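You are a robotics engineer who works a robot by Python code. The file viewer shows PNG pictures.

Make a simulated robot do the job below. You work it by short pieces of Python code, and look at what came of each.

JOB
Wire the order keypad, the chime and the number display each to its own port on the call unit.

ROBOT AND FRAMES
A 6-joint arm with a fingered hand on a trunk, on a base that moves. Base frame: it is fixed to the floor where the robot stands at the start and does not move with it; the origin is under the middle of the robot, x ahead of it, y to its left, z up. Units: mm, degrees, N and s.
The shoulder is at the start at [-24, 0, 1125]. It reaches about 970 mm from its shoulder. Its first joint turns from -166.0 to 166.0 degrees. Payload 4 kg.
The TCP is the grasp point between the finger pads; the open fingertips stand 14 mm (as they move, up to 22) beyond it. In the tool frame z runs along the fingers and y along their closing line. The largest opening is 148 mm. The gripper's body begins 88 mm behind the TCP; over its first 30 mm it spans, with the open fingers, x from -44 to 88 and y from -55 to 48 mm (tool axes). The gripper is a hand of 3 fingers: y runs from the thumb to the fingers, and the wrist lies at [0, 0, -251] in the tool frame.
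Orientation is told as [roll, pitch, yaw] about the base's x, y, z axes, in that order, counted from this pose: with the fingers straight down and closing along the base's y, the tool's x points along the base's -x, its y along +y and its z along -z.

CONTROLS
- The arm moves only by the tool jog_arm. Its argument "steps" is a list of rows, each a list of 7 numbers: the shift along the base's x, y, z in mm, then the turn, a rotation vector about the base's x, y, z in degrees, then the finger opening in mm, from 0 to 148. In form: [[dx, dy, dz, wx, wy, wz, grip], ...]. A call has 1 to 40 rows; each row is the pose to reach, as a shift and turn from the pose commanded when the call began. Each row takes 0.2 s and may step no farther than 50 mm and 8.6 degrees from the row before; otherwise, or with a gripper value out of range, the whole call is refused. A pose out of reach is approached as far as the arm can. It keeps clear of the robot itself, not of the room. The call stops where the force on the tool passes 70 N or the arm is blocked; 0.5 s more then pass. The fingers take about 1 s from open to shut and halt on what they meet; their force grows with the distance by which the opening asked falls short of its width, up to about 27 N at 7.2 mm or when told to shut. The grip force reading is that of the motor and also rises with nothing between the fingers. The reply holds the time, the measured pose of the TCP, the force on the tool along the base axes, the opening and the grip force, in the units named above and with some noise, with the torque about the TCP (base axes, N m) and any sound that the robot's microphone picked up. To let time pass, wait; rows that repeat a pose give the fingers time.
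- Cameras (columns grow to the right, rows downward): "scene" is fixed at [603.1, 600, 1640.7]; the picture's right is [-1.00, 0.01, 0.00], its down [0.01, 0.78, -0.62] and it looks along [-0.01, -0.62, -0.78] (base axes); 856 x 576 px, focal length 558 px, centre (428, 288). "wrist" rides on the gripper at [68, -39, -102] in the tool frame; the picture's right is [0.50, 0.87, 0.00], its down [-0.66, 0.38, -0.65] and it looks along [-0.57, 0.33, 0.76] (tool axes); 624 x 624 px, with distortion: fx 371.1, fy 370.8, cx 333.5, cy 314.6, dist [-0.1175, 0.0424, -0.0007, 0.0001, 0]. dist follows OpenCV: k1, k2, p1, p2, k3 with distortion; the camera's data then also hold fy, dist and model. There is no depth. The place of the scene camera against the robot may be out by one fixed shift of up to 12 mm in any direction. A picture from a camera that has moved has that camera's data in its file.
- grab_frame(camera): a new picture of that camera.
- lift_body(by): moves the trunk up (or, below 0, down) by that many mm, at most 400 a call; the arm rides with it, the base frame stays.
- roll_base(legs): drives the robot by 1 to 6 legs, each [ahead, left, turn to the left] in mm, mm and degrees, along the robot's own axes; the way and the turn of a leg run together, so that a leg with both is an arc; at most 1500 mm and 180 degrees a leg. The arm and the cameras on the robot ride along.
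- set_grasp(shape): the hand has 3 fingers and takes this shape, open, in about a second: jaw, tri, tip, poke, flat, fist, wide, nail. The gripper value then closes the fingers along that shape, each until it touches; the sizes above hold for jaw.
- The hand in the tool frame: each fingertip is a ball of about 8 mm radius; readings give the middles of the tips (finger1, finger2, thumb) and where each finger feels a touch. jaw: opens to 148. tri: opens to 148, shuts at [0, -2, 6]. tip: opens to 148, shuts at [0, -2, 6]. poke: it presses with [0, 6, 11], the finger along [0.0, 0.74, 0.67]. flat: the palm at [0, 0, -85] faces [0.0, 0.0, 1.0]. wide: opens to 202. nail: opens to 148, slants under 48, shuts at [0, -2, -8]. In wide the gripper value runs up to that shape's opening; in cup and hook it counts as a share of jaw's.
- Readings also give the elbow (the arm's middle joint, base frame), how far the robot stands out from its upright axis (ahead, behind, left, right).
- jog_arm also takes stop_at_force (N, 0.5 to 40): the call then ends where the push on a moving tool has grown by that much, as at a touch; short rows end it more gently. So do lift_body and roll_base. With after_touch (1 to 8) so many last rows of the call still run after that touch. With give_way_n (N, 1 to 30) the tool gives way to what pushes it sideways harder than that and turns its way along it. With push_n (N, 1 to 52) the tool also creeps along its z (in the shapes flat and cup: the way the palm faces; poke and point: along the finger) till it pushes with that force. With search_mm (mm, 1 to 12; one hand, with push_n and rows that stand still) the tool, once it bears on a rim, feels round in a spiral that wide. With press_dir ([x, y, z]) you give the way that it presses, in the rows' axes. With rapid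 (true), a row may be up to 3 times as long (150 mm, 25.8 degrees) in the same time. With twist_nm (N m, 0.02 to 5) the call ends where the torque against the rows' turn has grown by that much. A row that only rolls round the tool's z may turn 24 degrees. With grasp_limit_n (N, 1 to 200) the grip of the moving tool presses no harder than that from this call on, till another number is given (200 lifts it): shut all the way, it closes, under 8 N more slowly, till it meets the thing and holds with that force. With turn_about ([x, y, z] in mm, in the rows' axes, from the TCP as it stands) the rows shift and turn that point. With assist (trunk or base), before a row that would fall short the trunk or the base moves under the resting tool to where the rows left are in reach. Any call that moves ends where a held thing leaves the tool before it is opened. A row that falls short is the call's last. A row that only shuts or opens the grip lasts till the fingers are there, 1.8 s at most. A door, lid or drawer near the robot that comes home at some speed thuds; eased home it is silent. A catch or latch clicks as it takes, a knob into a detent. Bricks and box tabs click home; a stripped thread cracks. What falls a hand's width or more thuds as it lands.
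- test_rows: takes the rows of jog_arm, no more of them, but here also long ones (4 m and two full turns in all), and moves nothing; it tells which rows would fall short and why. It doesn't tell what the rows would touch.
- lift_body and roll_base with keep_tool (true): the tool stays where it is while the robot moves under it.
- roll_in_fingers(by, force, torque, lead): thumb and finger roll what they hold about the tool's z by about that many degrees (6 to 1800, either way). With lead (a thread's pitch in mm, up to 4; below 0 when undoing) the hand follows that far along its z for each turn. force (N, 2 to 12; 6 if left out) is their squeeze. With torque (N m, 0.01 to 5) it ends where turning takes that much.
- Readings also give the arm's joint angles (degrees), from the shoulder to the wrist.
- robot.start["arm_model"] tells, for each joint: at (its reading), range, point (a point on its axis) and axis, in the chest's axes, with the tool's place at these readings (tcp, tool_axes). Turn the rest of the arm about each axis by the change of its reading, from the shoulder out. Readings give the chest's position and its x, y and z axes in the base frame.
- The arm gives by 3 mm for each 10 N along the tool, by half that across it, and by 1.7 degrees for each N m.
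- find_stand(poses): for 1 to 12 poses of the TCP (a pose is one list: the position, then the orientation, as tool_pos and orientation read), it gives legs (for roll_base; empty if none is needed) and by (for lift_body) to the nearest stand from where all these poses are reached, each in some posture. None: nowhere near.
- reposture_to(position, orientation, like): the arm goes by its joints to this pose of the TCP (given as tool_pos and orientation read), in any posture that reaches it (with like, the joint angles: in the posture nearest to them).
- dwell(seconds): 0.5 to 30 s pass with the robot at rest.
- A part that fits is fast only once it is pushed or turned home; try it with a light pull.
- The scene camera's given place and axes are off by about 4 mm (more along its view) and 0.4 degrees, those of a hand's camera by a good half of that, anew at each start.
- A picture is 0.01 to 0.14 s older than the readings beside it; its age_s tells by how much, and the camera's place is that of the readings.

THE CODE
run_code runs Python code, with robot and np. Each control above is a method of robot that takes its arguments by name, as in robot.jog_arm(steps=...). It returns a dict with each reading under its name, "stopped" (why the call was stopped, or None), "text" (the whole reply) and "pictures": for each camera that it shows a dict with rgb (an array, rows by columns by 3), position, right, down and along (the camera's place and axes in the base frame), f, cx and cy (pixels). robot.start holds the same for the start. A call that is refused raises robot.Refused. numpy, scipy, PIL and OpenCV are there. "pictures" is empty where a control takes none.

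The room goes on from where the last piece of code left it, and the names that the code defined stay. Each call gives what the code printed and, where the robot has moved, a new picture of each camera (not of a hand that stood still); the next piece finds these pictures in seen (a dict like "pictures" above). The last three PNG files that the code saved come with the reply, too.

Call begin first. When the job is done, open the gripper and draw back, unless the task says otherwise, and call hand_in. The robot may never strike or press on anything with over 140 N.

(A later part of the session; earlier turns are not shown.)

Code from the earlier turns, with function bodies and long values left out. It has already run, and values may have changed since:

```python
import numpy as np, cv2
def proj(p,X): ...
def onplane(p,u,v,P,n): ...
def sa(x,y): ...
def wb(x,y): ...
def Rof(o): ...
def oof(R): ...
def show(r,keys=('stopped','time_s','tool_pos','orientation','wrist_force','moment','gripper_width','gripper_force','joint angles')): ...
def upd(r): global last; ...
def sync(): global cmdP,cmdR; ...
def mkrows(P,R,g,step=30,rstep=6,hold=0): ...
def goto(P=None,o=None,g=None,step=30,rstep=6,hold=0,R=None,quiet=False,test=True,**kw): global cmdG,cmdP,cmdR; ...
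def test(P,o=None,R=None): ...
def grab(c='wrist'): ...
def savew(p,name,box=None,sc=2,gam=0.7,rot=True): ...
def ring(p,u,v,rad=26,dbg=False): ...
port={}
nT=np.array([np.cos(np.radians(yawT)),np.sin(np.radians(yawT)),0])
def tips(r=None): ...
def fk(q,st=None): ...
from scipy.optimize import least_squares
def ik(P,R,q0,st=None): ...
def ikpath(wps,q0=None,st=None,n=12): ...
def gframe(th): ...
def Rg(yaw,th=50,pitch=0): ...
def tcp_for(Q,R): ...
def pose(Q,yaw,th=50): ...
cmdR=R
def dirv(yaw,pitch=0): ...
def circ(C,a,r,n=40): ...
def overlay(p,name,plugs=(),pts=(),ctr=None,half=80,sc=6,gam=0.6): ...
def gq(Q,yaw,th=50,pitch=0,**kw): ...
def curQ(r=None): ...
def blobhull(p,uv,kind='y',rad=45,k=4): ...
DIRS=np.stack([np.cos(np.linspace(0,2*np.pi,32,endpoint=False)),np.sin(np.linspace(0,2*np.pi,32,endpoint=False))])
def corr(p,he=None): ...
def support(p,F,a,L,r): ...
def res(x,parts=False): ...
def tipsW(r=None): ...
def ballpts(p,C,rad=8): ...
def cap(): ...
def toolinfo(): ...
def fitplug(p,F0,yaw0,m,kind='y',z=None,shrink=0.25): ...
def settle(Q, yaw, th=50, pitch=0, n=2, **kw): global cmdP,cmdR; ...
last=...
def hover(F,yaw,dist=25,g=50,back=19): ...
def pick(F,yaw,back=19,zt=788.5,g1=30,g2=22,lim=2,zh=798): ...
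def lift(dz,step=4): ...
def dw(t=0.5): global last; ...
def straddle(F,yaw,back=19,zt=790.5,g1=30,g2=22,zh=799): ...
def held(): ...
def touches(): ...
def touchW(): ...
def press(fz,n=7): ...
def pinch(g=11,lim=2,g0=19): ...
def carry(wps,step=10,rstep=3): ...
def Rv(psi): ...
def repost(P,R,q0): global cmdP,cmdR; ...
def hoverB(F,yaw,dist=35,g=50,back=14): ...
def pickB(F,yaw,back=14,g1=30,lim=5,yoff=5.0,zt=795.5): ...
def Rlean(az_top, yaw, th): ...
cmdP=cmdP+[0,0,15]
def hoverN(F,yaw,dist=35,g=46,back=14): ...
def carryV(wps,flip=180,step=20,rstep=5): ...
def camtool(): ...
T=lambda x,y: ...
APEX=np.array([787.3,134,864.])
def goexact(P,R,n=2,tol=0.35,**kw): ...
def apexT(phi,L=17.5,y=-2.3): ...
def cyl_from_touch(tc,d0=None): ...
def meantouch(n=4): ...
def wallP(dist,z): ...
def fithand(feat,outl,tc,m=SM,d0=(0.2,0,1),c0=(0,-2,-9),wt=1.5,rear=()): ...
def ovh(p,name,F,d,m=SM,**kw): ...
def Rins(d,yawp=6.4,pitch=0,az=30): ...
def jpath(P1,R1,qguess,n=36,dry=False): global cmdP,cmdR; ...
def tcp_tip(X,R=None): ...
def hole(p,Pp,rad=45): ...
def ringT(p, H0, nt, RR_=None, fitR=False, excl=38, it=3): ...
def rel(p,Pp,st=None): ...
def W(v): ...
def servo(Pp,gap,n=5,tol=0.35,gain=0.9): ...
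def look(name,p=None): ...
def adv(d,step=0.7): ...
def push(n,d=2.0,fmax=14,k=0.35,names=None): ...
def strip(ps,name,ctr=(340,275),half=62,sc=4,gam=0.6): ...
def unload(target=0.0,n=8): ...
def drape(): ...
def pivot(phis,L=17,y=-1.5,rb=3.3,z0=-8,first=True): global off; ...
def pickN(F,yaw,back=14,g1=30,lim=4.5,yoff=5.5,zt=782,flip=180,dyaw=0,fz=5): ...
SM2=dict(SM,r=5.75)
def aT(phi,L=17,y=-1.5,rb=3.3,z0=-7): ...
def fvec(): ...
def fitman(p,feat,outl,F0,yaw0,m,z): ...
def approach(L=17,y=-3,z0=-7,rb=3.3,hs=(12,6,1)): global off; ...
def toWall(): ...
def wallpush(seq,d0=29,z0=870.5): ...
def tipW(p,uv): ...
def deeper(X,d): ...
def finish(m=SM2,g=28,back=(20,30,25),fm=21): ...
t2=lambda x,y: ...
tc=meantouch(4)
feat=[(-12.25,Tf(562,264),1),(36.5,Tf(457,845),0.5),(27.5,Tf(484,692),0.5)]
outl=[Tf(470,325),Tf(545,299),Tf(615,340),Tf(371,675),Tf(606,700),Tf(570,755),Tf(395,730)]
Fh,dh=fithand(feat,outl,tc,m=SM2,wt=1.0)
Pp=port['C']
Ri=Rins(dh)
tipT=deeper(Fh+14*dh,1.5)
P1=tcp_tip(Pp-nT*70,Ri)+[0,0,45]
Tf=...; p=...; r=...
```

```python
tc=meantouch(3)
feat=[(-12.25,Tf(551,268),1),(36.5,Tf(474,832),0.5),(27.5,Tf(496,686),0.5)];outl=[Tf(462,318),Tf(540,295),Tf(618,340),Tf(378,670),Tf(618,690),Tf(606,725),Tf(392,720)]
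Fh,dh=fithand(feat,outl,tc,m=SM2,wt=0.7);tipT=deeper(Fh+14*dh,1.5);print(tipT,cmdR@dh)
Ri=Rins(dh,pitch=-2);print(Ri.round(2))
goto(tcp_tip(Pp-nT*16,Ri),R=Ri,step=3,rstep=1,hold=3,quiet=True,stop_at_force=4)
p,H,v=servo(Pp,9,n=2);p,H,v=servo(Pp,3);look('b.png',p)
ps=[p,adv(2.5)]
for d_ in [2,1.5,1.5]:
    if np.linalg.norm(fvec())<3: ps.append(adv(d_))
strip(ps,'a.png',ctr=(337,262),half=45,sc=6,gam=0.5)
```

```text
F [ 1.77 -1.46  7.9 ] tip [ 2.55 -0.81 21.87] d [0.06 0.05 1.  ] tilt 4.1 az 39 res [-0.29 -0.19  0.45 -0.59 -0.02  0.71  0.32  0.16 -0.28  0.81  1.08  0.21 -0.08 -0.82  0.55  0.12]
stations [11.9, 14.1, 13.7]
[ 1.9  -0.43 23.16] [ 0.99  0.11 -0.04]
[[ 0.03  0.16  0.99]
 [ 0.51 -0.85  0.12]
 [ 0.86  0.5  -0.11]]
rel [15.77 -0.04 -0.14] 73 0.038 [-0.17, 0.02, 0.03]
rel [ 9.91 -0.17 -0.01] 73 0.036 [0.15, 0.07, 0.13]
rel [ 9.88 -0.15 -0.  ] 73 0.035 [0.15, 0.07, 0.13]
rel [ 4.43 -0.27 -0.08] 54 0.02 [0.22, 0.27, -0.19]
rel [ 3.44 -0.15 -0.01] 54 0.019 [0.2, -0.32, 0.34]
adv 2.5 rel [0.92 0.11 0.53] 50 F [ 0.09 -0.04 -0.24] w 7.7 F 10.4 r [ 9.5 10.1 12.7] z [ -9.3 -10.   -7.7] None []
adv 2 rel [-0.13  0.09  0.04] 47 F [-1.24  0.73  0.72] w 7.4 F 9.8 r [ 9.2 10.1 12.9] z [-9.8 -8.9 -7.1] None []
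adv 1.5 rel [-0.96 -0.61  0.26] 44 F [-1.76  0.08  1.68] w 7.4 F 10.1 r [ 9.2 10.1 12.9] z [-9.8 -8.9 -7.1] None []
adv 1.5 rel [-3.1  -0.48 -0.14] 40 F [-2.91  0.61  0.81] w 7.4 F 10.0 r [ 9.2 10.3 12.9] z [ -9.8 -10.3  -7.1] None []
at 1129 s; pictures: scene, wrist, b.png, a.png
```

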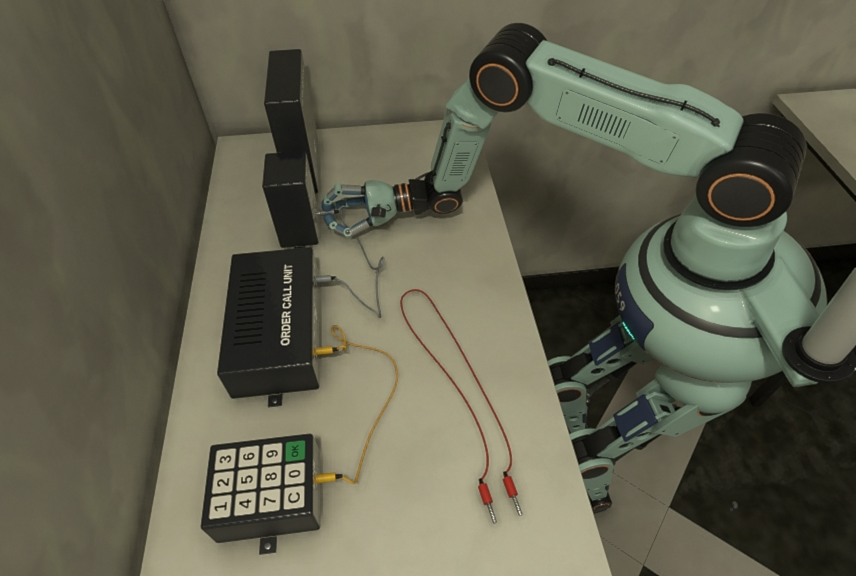

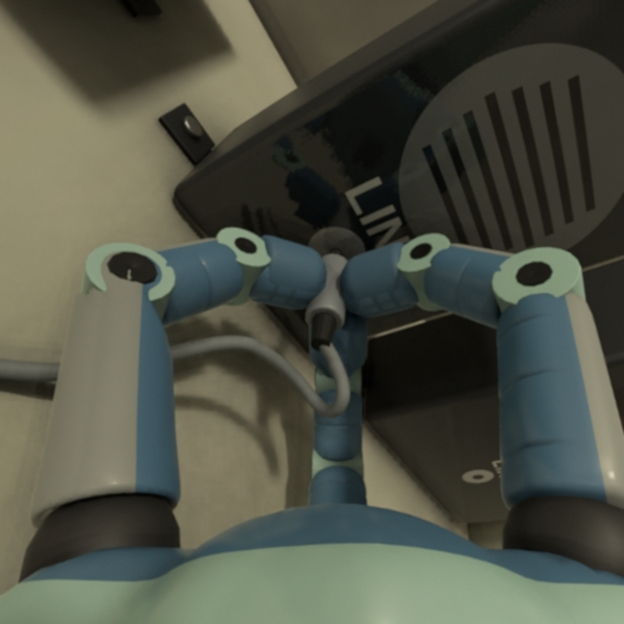

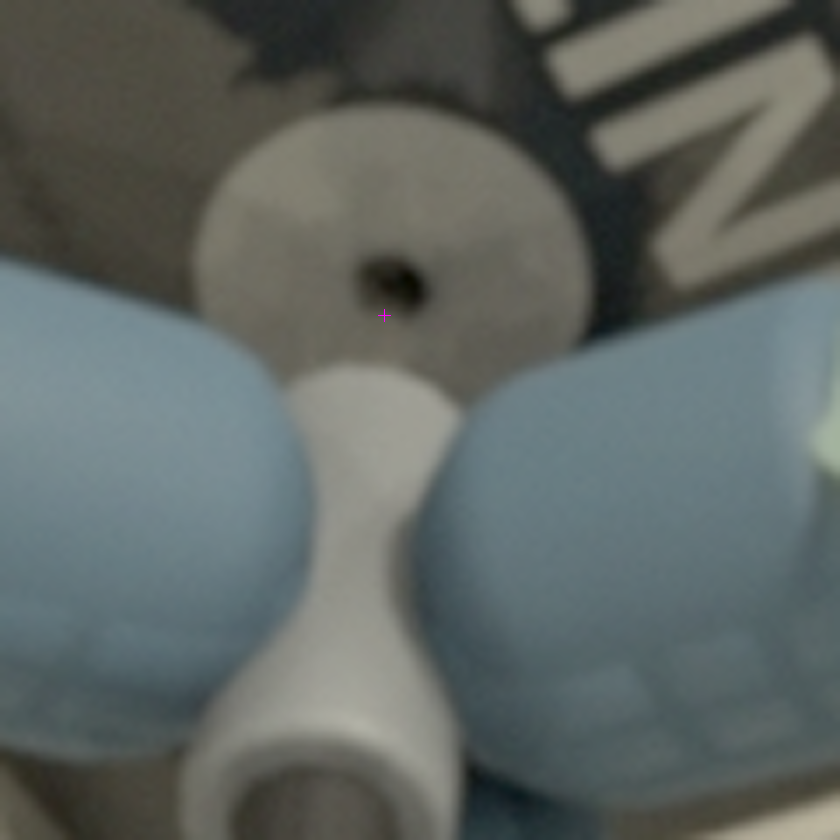

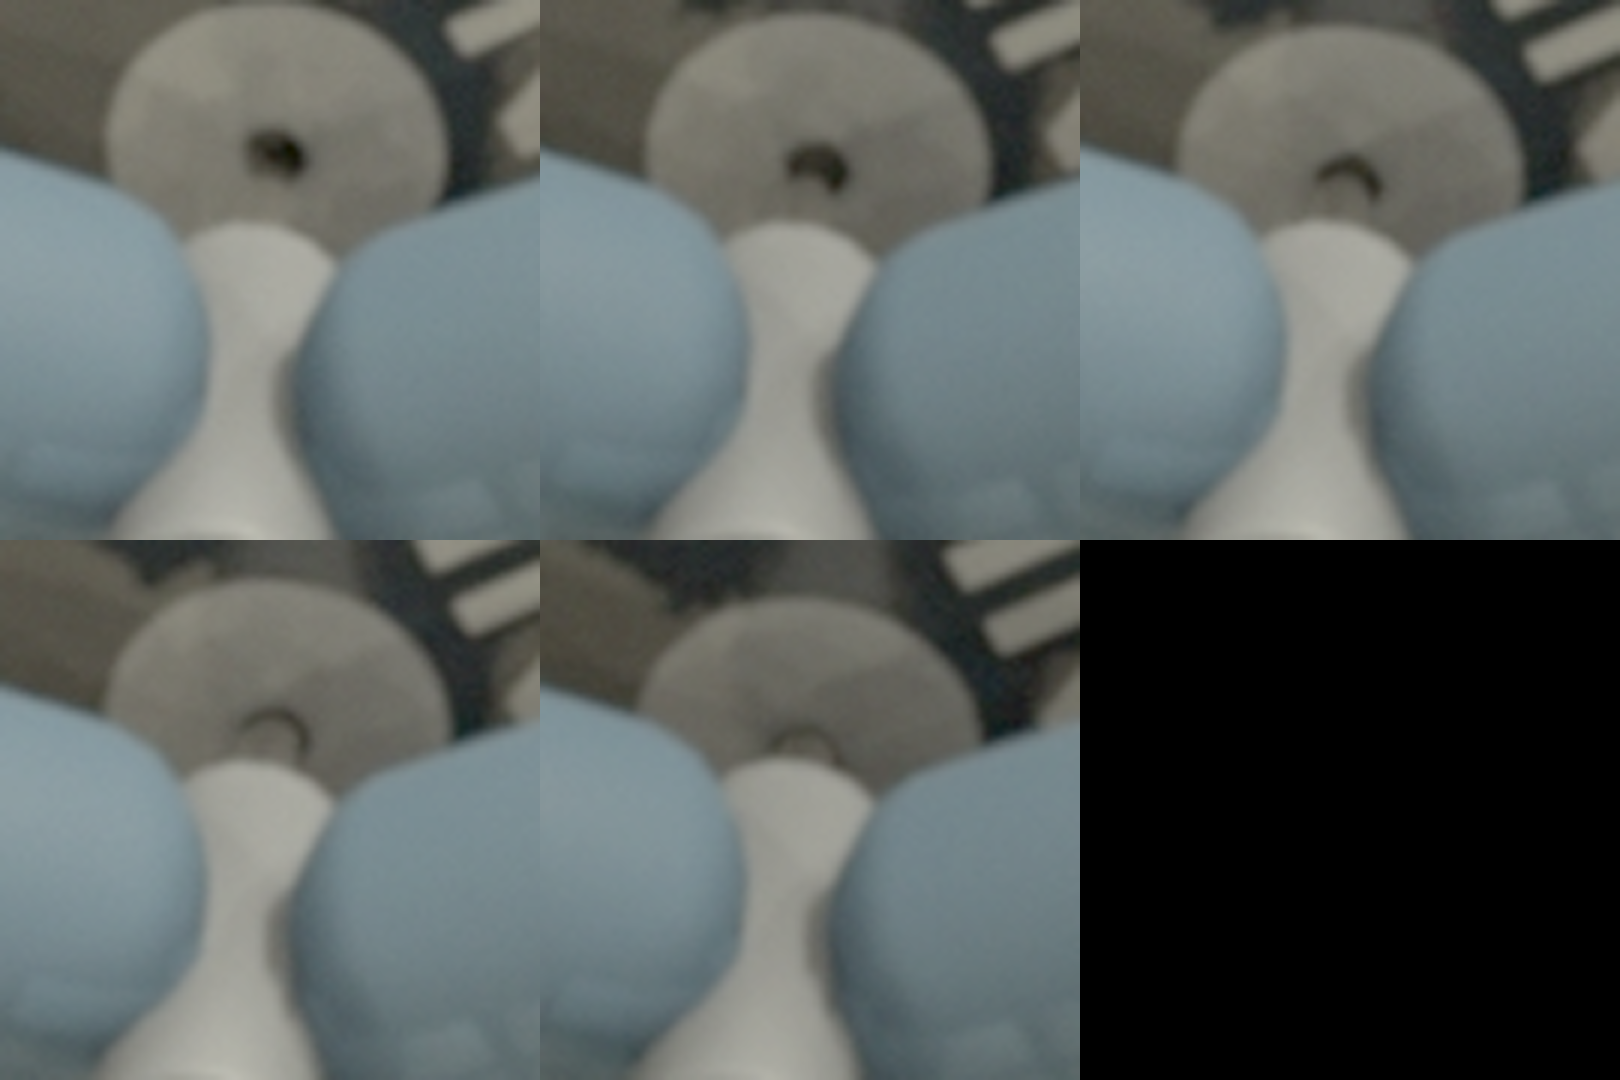

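```python
ps=push(3,d=1.8,fmax=8)
goto(hold=5,quiet=True,grasp_limit_n=22);print(fvec(),tips(),touches())
ps+=push(6,d=1.6,fmax=21)
strip(ps,'a.png',ctr=(336,285),half=65,sc=4,gam=0.5);print(touches())
```

```text
push rel [-3.22 -0.59 -0.46] F [-4.51 -0.04  0.98] pos -19.5 w 7.3 F 9.8 r [10.5  8.9 12.9] z [ -9.6 -10.2  -7.1] None []
push rel [-5.53 -0.98 -0.58] F [-3.45 -0.53  0.31] pos -16.8 w 7.3 F 10.1 r [10.5  8.9 12.9] z [ -9.6 -10.2  -7.1] None []
push rel [-8.03 -0.01 -0.27] F [-5.37  0.11 -0.32] pos -17.2 w 7.3 F 10.4 r [10.5  8.9 12.9] z [ -9.6 -10.2  -7.1] None []
[-5.14  0.66 -0.28] w 7.4 F 21.8 r [ 9.4  9.8 13.2] z [ -8.9 -10.1  -8.4] [[4.9, 1.5, -2.6], [-4.8, 0.0, -4.1], [0.0, -8.7, -3.3]]
push rel [-8.13 -0.39 -0.09] F [-6.82  0.8   1.2 ] pos -16.7 w 7.4 F 22.7 r [10.7  9.8 13.2] z [ -9.  -10.1  -8.4] None []
push rel [-10.07  -0.09   0.14] F [-8.5   0.08  0.33] pos -15.9 w 7.4 F 22.1 r [ 8.8  9.8 13.2] z [ -8.3 -10.1  -8.4] None []
push rel [-10.87  -0.1    0.16] F [-11.2    0.12  -0.35] pos -13.7 w 7.4 F 21.6 r [ 8.8 11.1 13.2] z [-8.3 -9.4 -8.4] None []
push rel [-11.38  -0.83  -0.37] F [-8.82 -0.09  0.68] pos -10.9 w 7.4 F 21.7 r [ 8.8  9.9 13.2] z [ -8.3 -10.   -8.4] None []
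push rel [-17.58   1.29   1.26] F [-9.77 -0.32  0.84] pos -9.7 w 7.4 F 22.2 r [ 8.8 10.9 13.2] z [ -8.3 -10.5  -8.4] None []
push rel [-15.9    0.44   0.56] F [-13.92   0.    -1.22] pos -9.6 w 7.5 F 22.6 r [ 8.8 10.9 13.2] z [ -8.3 -10.5  -8.4] None []
[[5.6, 0.8, -1.9], [-4.6, 0.2, -3.1], [0.4, -8.8, -3.1]]
at 1142 s; pictures: scene, wrist, a.png
```

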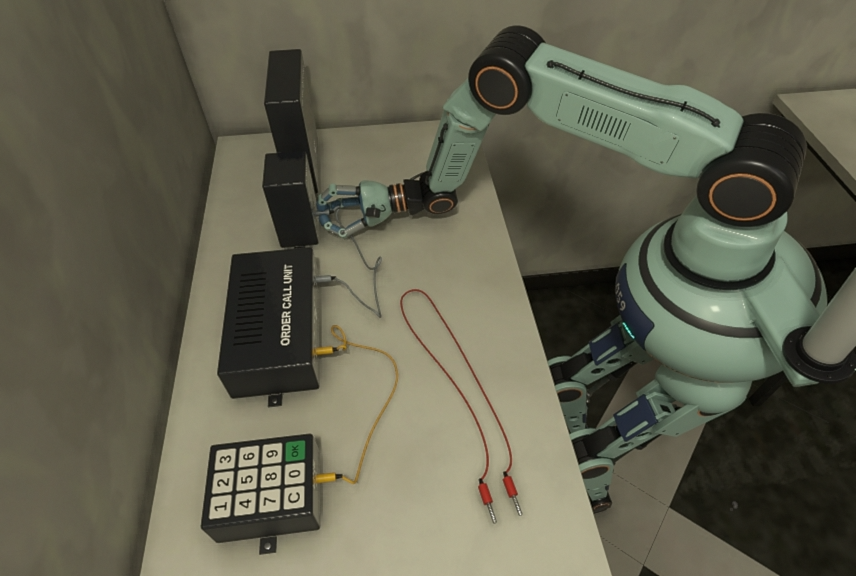

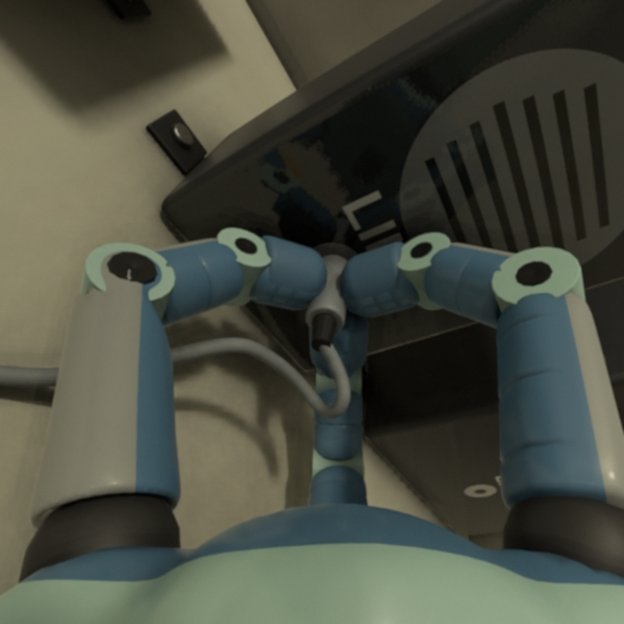

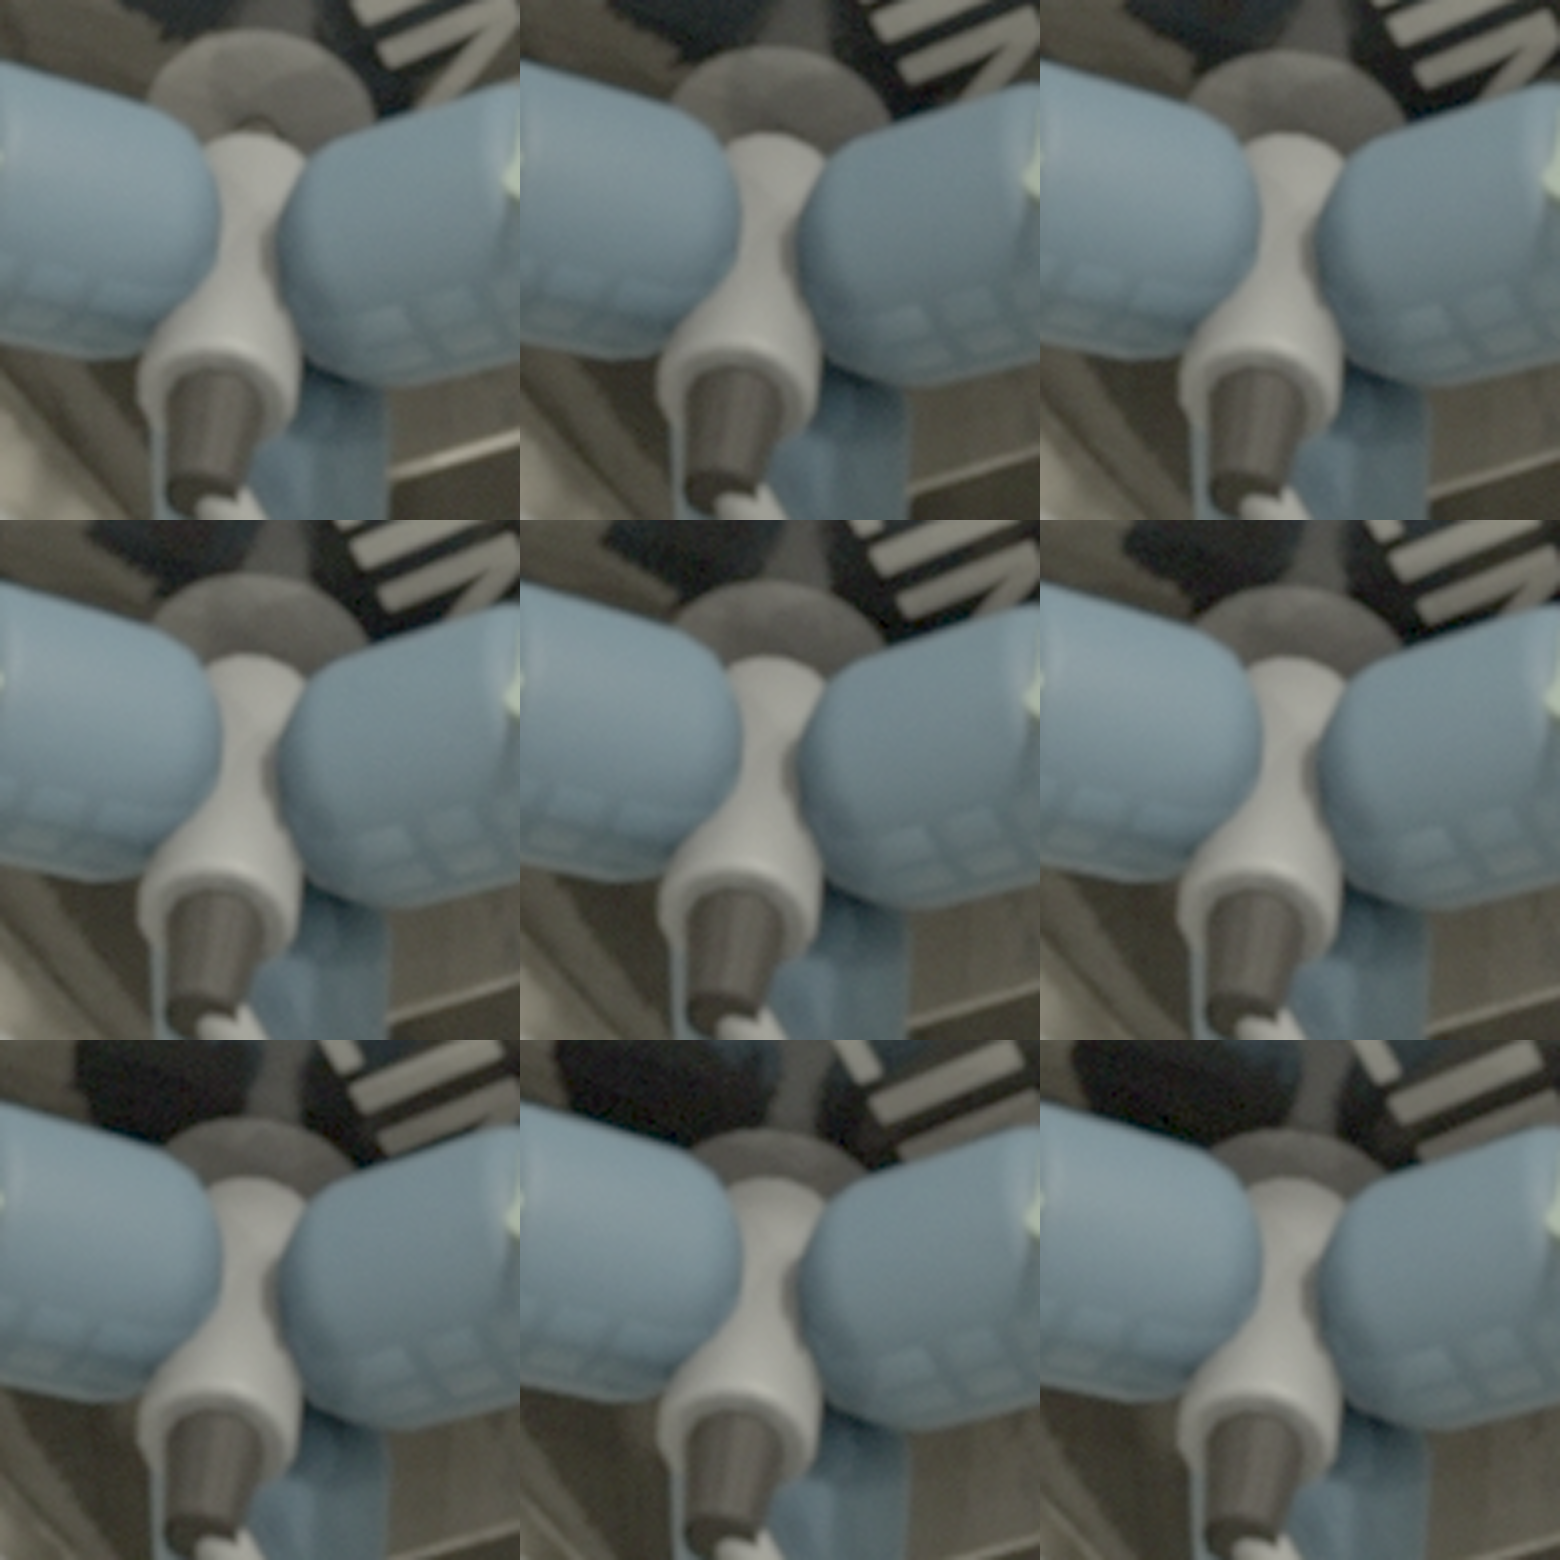

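```python
finish(back=(20,14),fm=17)
r=goto(cmdP+[0,0,40],step=5,hold=3,quiet=True,stop_at_force=3);print(r['stopped'],fvec())
r=goto(cmdP-nT*45+[0,0,25],step=6,hold=3,quiet=True,stop_at_force=3);print(r['stopped'],fvec(),last['tool_pos'])
```

```text
push rel [-17.69   1.28   1.27] F [-15.88   1.3   -1.13] pos -9.5 w 7.3 F 21.8 r [ 8.8 10.9 13.2] z [ -8.3 -10.5  -8.4] None []
push rel [-16.81   0.82   0.86] F [-17.94   1.85   1.09] pos -9.3 w 7.9 F 21.5 r [ 8.8 10.9 13.2] z [ -8.3 -10.5  -8.4] None []
unload [-0.33 -0.14  0.21] -9.9
unload [ 2.43 -0.39  0.31] -10.1
unload [0.71 0.11 0.36] -10.0
[-0.12  0.05  0.14] w 27.7 F 0.1 r [21.3 21.  21.8] z [-9.  -8.3 -8.1]
None [0.0, 0.3, -1.3]
None [-0.2, -0.6, 0.0]
None [-0.09  0.22  0.08]
None [-0.17 -0.11 -0.25] [741.0, -264.4, 893.0]
at 1163 s; pictures: scene, wrist, a.png, b.png
```

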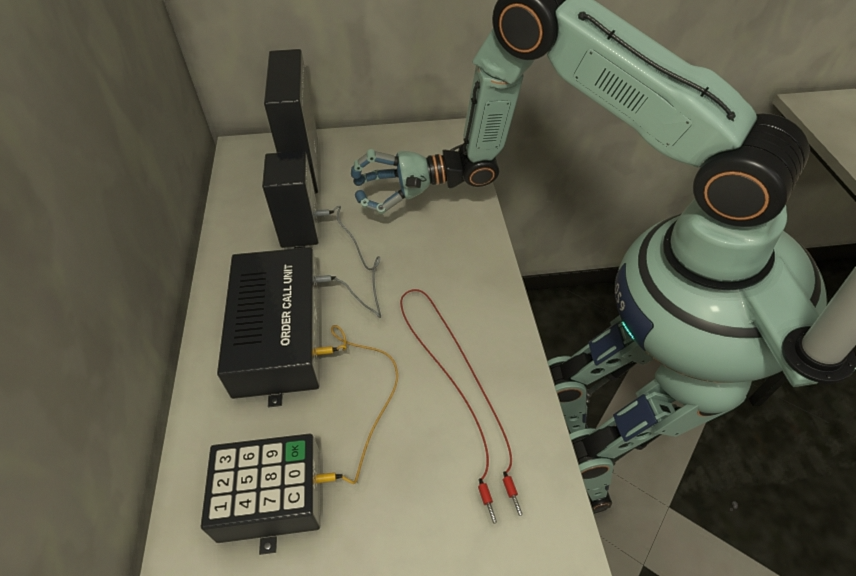

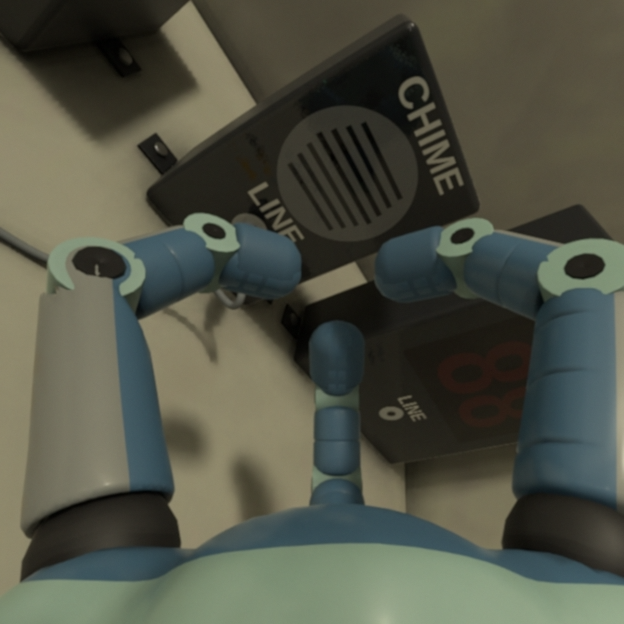

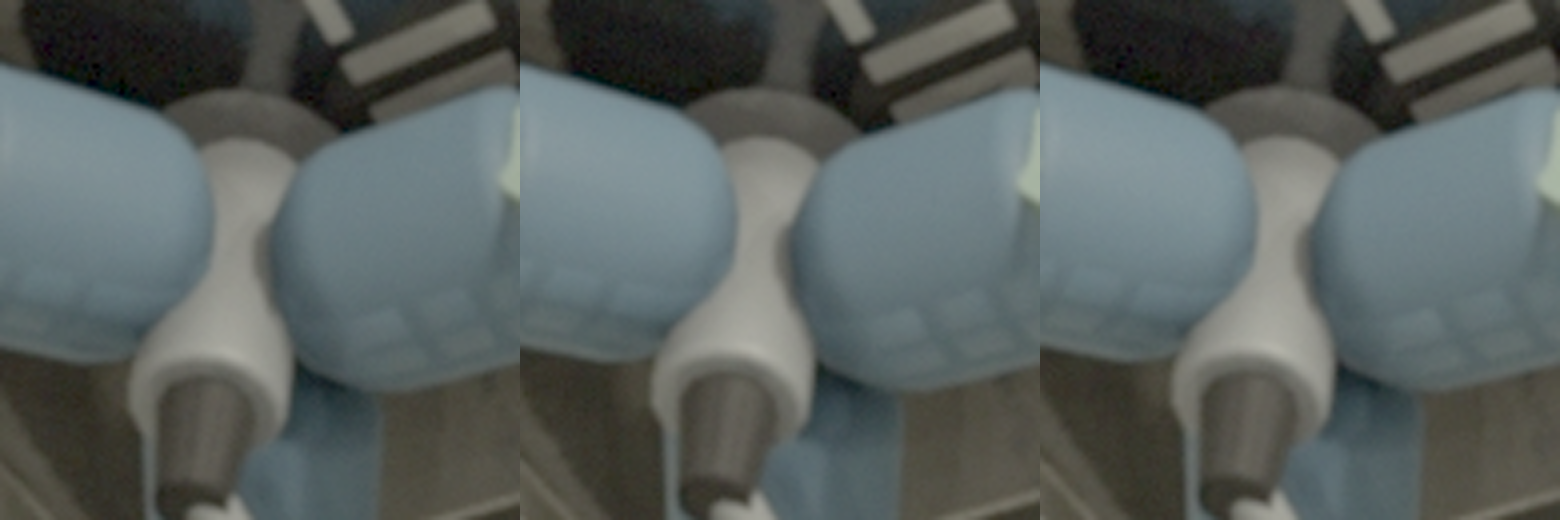

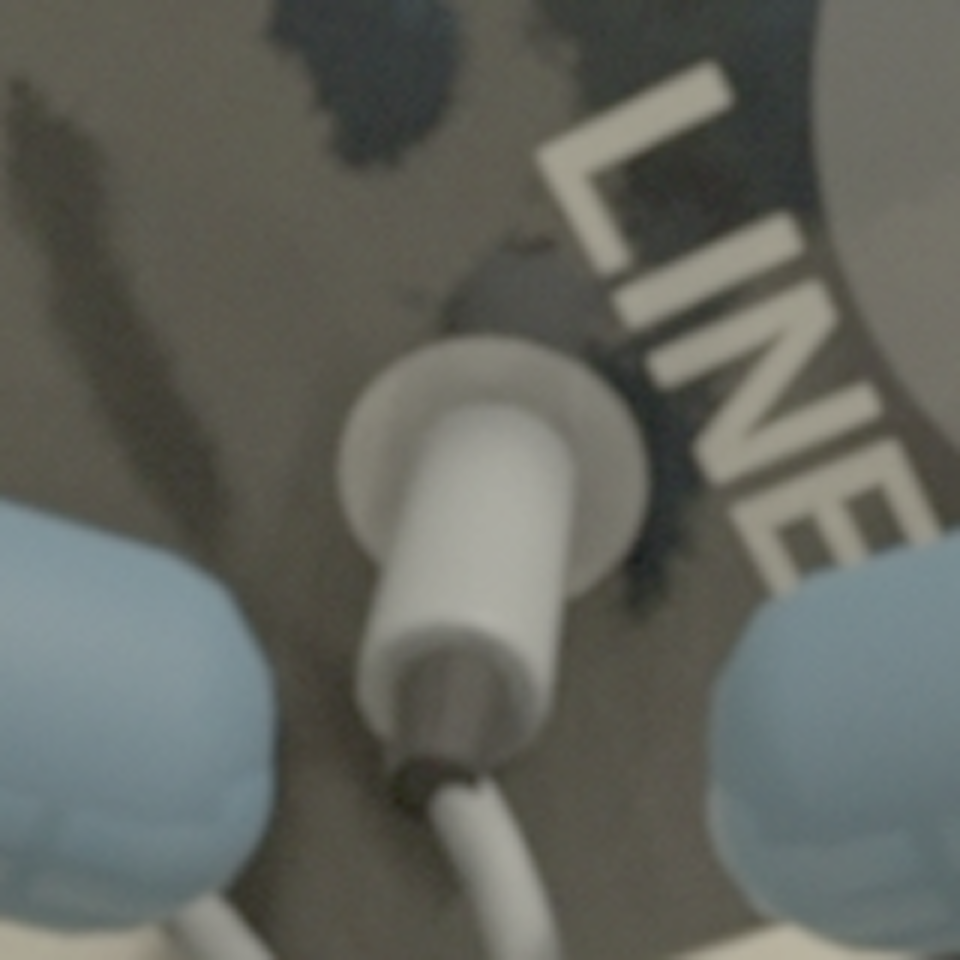

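```python
r=jpath([660,-200,900],Rv(-90),[25,36,0,95,4,42,-20],n=32)
goto([560,120,890],R=Rv(-80),g=56,step=30,rstep=6,hold=1,quiet=True)
F0=np.array([471,325,788.]);pv=[]
p=hoverN(F0,103,dist=70,g=56,back=18);print(last['tool_pos'],last['joint angles']);pv.append(p)
Tf0=overlay(p,'a.png',ctr=proj(p,F0-10*dirv(103)),half=110,sc=5)
p=hoverN(F0,103,dist=35,g=56,back=12);print(last['tool_pos'],last['joint angles']);pv.append(p)
Tf=overlay(p,'b.png',ctr=proj(p,F0-10*dirv(103)),half=110,sc=5)
```

```text
jpath [ 43.  59.   0. 106. -45. -81.  70.] -> [ 26.  36.   0.  94.   5.  44. -24.]
max step 4.8
every row is in reach
{'stopped': None, 'time_s': 1169.4, 'tool_pos': [658.9, -200.0, 900.2], 'orientation': [0.0, -0.4, -90.1], 'wrist_force': [-0.2, 0.5, 0.0], 'moment': [0.04, 0.02, 0.01], 'gripper_width': 28.1, 'gripper_force': 0.1, 'joint angles': [26.3, 35.3, 0.0, 94.7, 4.4, 43.2, -23.1]}
[444.7, 335.2, 844.8] [-43.5, 34.7, 0.0, 113.0, -12.1, 27.6, 47.6]
[457.4, 328.6, 818.6] [-41.4, 38.3, 0.0, 112.1, -12.9, 24.8, 46.4]
at 1176 s; pictures: scene, wrist, a.png, b.png
```

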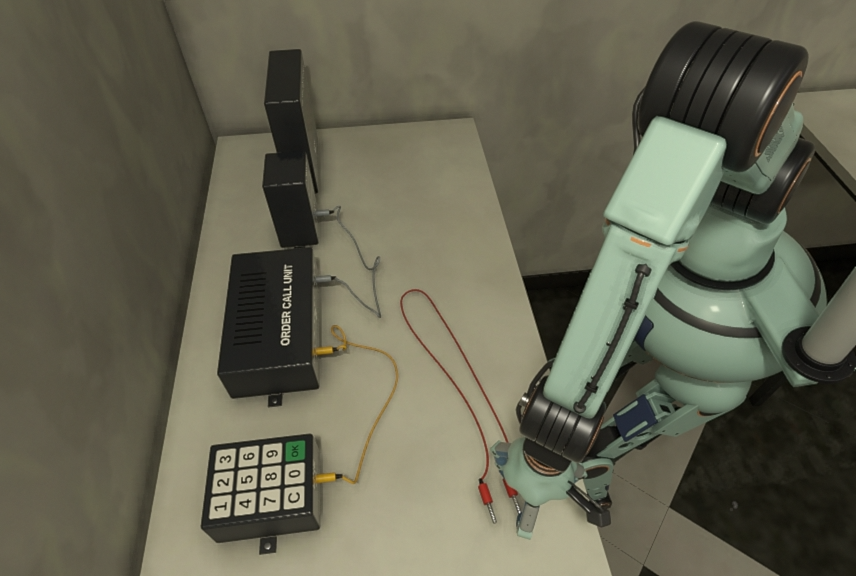

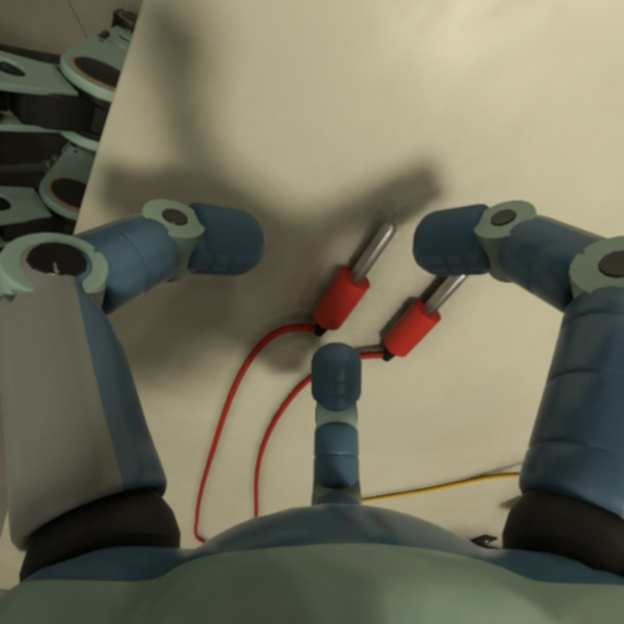

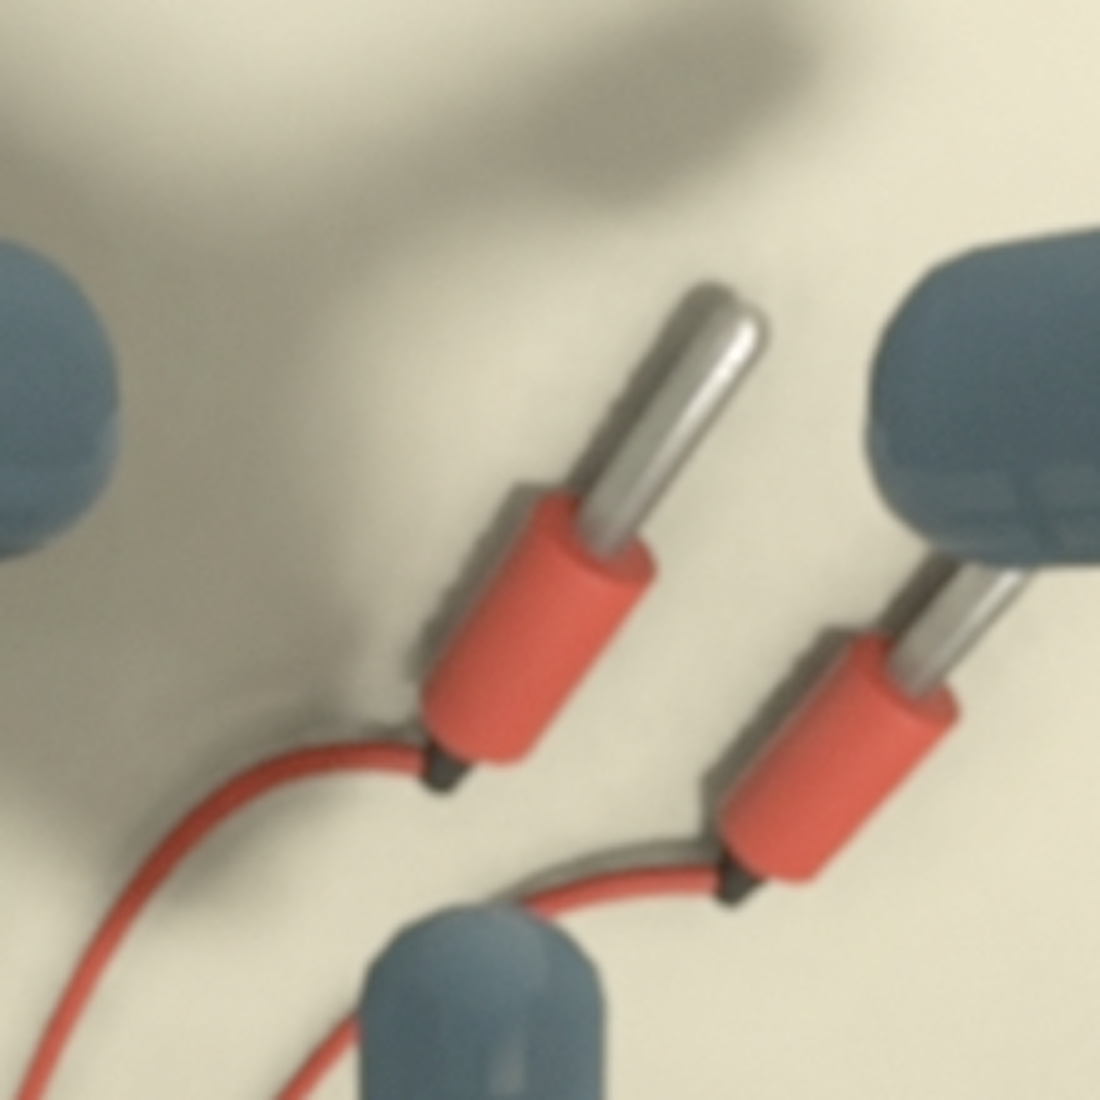

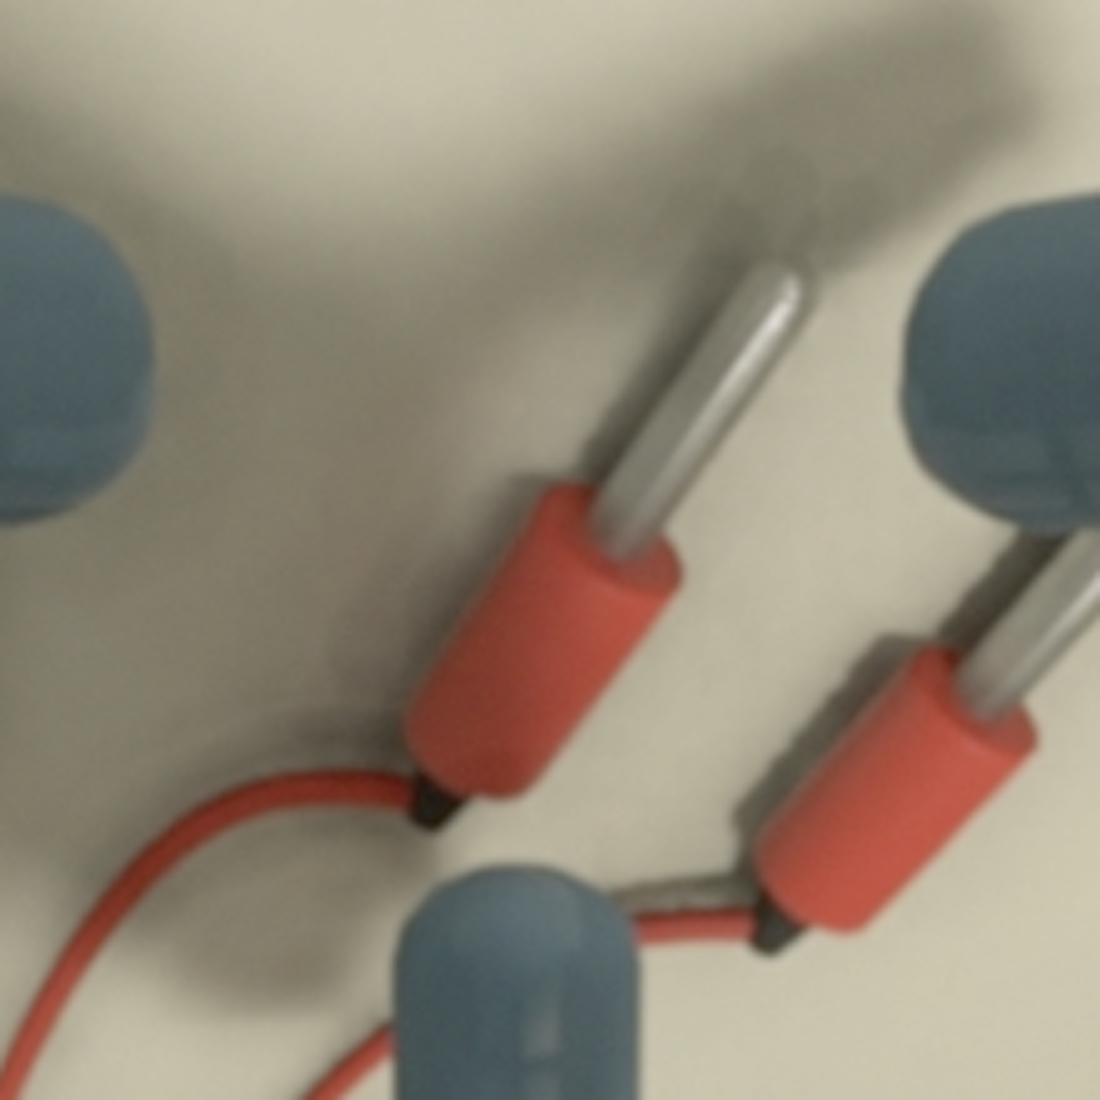

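```python
for p_,T_,tipuv,bootuv in [(pv[0],Tf0,(737,332),(438,782)),(pv[1],Tf,(778,292),(428,815))]:
    sv=(blobhull(p_,T_(540,640),'r',rad=60)@DIRS).max(0)
    def f(x):
        F=np.array([x[0],x[1],780.6+x[4]]);d=dirv(x[2])
        return np.r_[support(p_,F,d,x[3],x[4])-sv,proj(p_,F+x[5]*d)-T_(*tipuv),0.5*(proj(p_,F-x[6]*d)-T_(*bootuv))]
    o=least_squares(f,[473,320,103,28,7,27,37],loss='soft_l1');print(o.x.round(2),np.sqrt((o.fun**2).mean()).round(2),o.fun[-4:].round(1))
xr=o.x
```

```text
[476.11 318.46 105.83  26.8    6.88  27.67  36.92] 0.47 [-0.1 -0.1  0.   0. ]
[476.65 319.29 105.29  26.62   7.13  27.4   37.2 ] 0.5 [ 0.2  0.1 -0.1 -0.1]
at 1176 s; pictures: none, as the robot has not moved
```

```python
BG=dict(L=27.5,r=7.25,pin=30.5,pr=3.175,boot=9.5);ZB=787.9
F=np.array([xr[0],xr[1],ZB]);yaw=xr[2];F=F+0.3*dirv(yaw)
p0=pickN(F,yaw,back=13.5,g1=34,lim=4.5,yoff=6.2);print(last['joint angles'])
p1=cap()
goto(cmdP+[0,0,12],step=3,hold=2,quiet=True);print(tips(),touches())
print(meantouch(2))
strip([p0,p1,cap()],'a.png',ctr=(345,270),half=110,sc=3)
```

```text
err [ 2.51  0.89 -0.9 ]
[486.6, 308.5, 787.5] w 32.5 F 0.0 r [24.2 24.5 25.1] z [-8.6 -9.6 -7.6] [-0.01, 0.02, -0.04]
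[488.0, 308.4, 779.8] w 33.9 F 0.0 r [24.2 24.4 25.1] z [-8.  -7.7 -7.6] [-0.22, 0.86, 5.62] [array([493.1, 328.4, 780.4]), array([502.7, 295.4, 779.9]), array([464. , 302.2, 779.8])]
[488.0, 308.8, 778.8] w 20.4 F 4.2 r [13.6 16.8 18.5] z [-10.4  -8.8  -8.9] [-0.16, -1.18, 5.62] [[12.3, 2.1, -9.8], [-13.3, 3.9, -6.5], [0.1, -15.5, -4.4]]
[488.0, 308.7, 778.6] w 20.4 F 4.6 r [13.6 16.8 18.5] z [-10.4  -8.8  -8.9] [-0.38, -0.93, 7.35] [[11.4, 2.8, -9.9], [-13.5, 5.1, -5.9], [0.3, -15.2, -5.6]]
[-36.8, 43.8, 0.0, 109.2, -13.5, 21.8, 40.5]
w 18.7 F 3.2 r [13.6 16.3 17.2] z [-10.4  -7.6  -7.8] [[11.4, 1.7, -9.7], [-12.0, 3.6, -7.7], [0.3, -12.0, -8.5]]
[[ 11.85   2.25  -9.75]
 [-12.1    2.9   -8.35]
 [  0.   -12.75  -8.55]]
at 1193 s; pictures: scene, wrist, a.png
```

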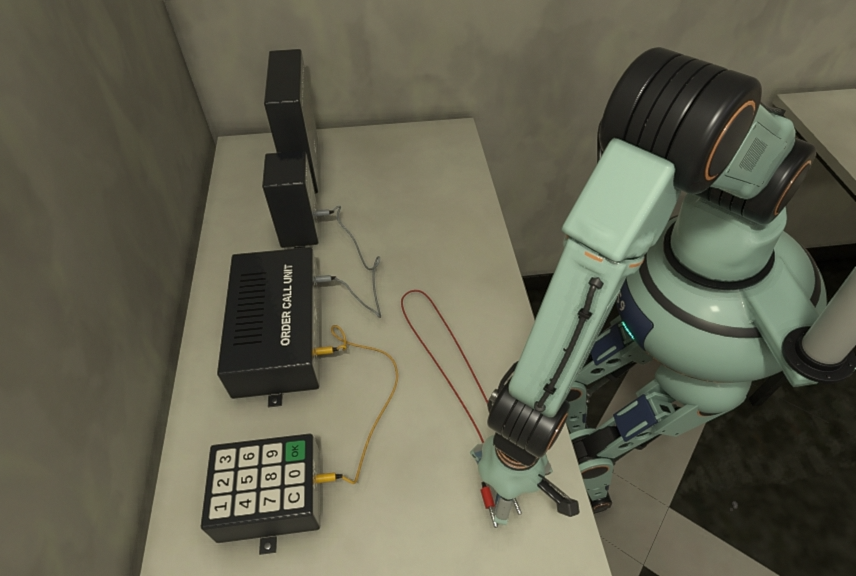

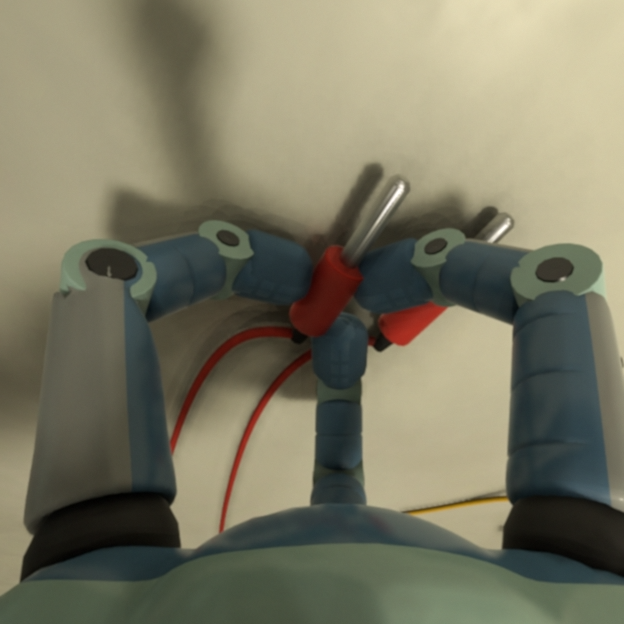

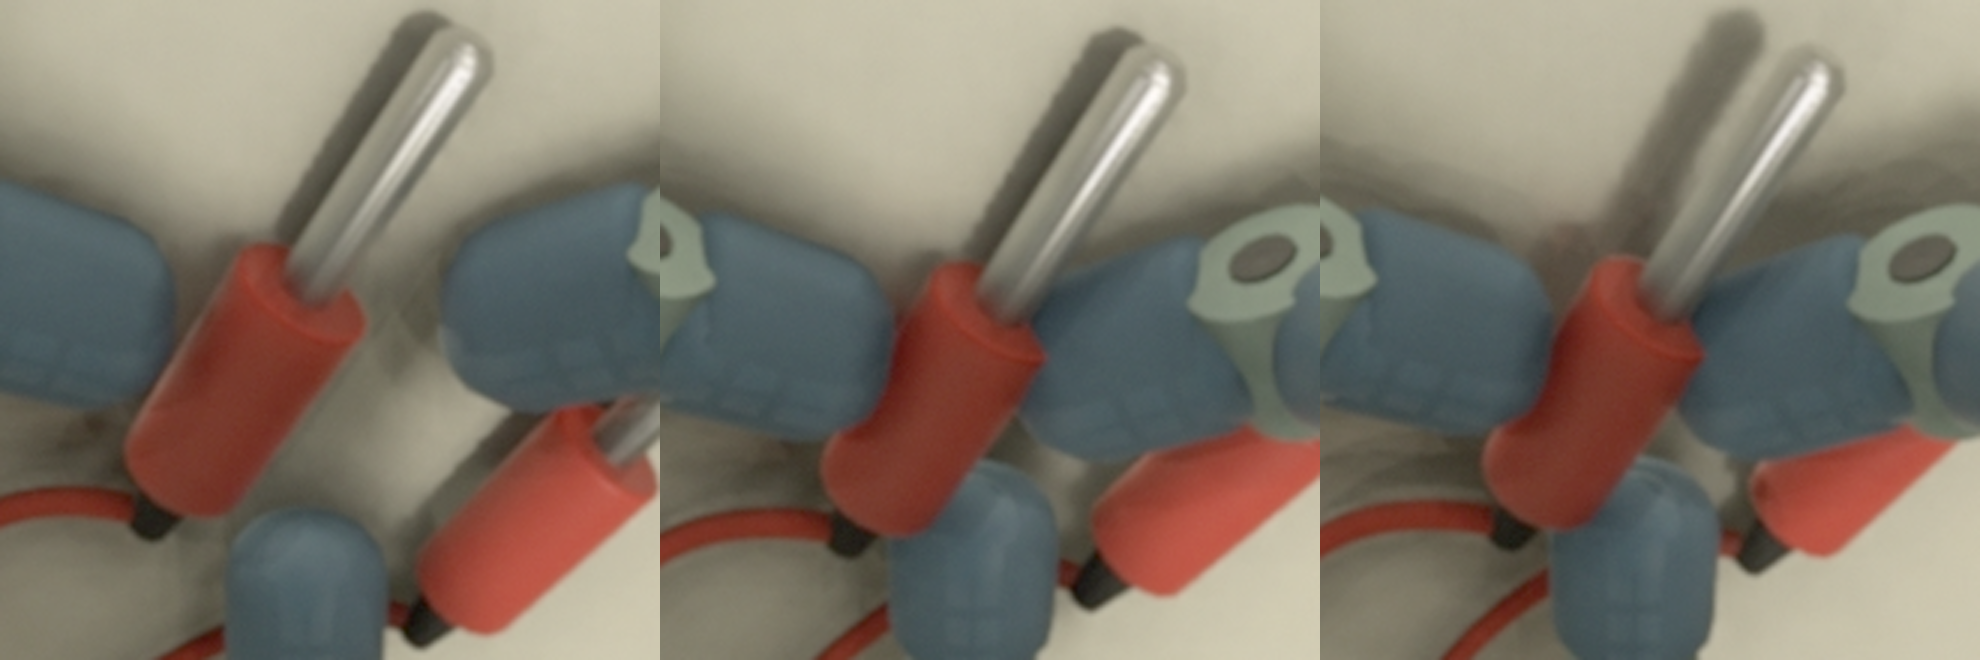

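```python
ok=carryV([([485,300,835],105),([540,120,860],140),([660,10,875],171.4),([715,60,888],171.4),([735,175,890],171.4),([758,158,890],171.4)],step=14,rstep=4)
print(touches());p=cap();overlay(p,'a.png',pts=[APEX],ctr=(340,280),half=130,sc=4)
```

```text
[482.1, 299.2, 835.5] w 19.0 F 3.0 r [13.6 16.3 17.2] z [-10.4  -7.6  -7.8] [-36.7, 35.2, 0.0, 112.8, -10.1, 26.6, 36.9] None [0.4, -0.9, -0.7]
[539.0, 119.7, 860.9] w 18.7 F 3.0 r [14.2 16.7 17.2] z [-9.8 -8.8 -7.8] [-12.9, 26.9, 0.0, 122.4, -5.1, 23.6, -26.0] None [-0.6, 0.0, -0.5]
[658.9, 9.6, 875.6] w 18.7 F 3.0 r [13.7 16.7 17.2] z [-10.2  -8.8  -7.8] [3.4, 33.6, 0.0, 102.4, 0.1, 36.3, -78.4] None [0.1, 0.0, -0.4]
[712.5, 57.6, 887.5] w 18.9 F 3.1 r [13.7 16.7 17.2] z [-10.2  -8.8  -7.8] [-1.3, 39.0, 0.0, 88.2, -1.0, 45.2, -72.9] None [0.3, -0.5, -0.8]
[734.8, 174.6, 890.6] w 18.6 F 3.2 r [13.7 17.  17.2] z [-10.2  -7.5  -7.8] [-11.9, 45.1, 0.0, 75.4, -2.1, 52.0, -61.9] None [-0.6, 0.0, -0.4]
[756.3, 156.6, 891.8] w 18.6 F 3.2 r [13.7 17.  17.2] z [-10.2  -7.5  -7.8] [-9.7, 47.5, 0.0, 70.2, -1.6, 54.8, -64.4] None [0.3, 0.4, -0.4]
[[12.7, 2.2, -9.7], [-12.3, 3.2, -7.7], [0.0, -11.7, -8.7]]
at 1206 s; pictures: scene, wrist, a.png
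```

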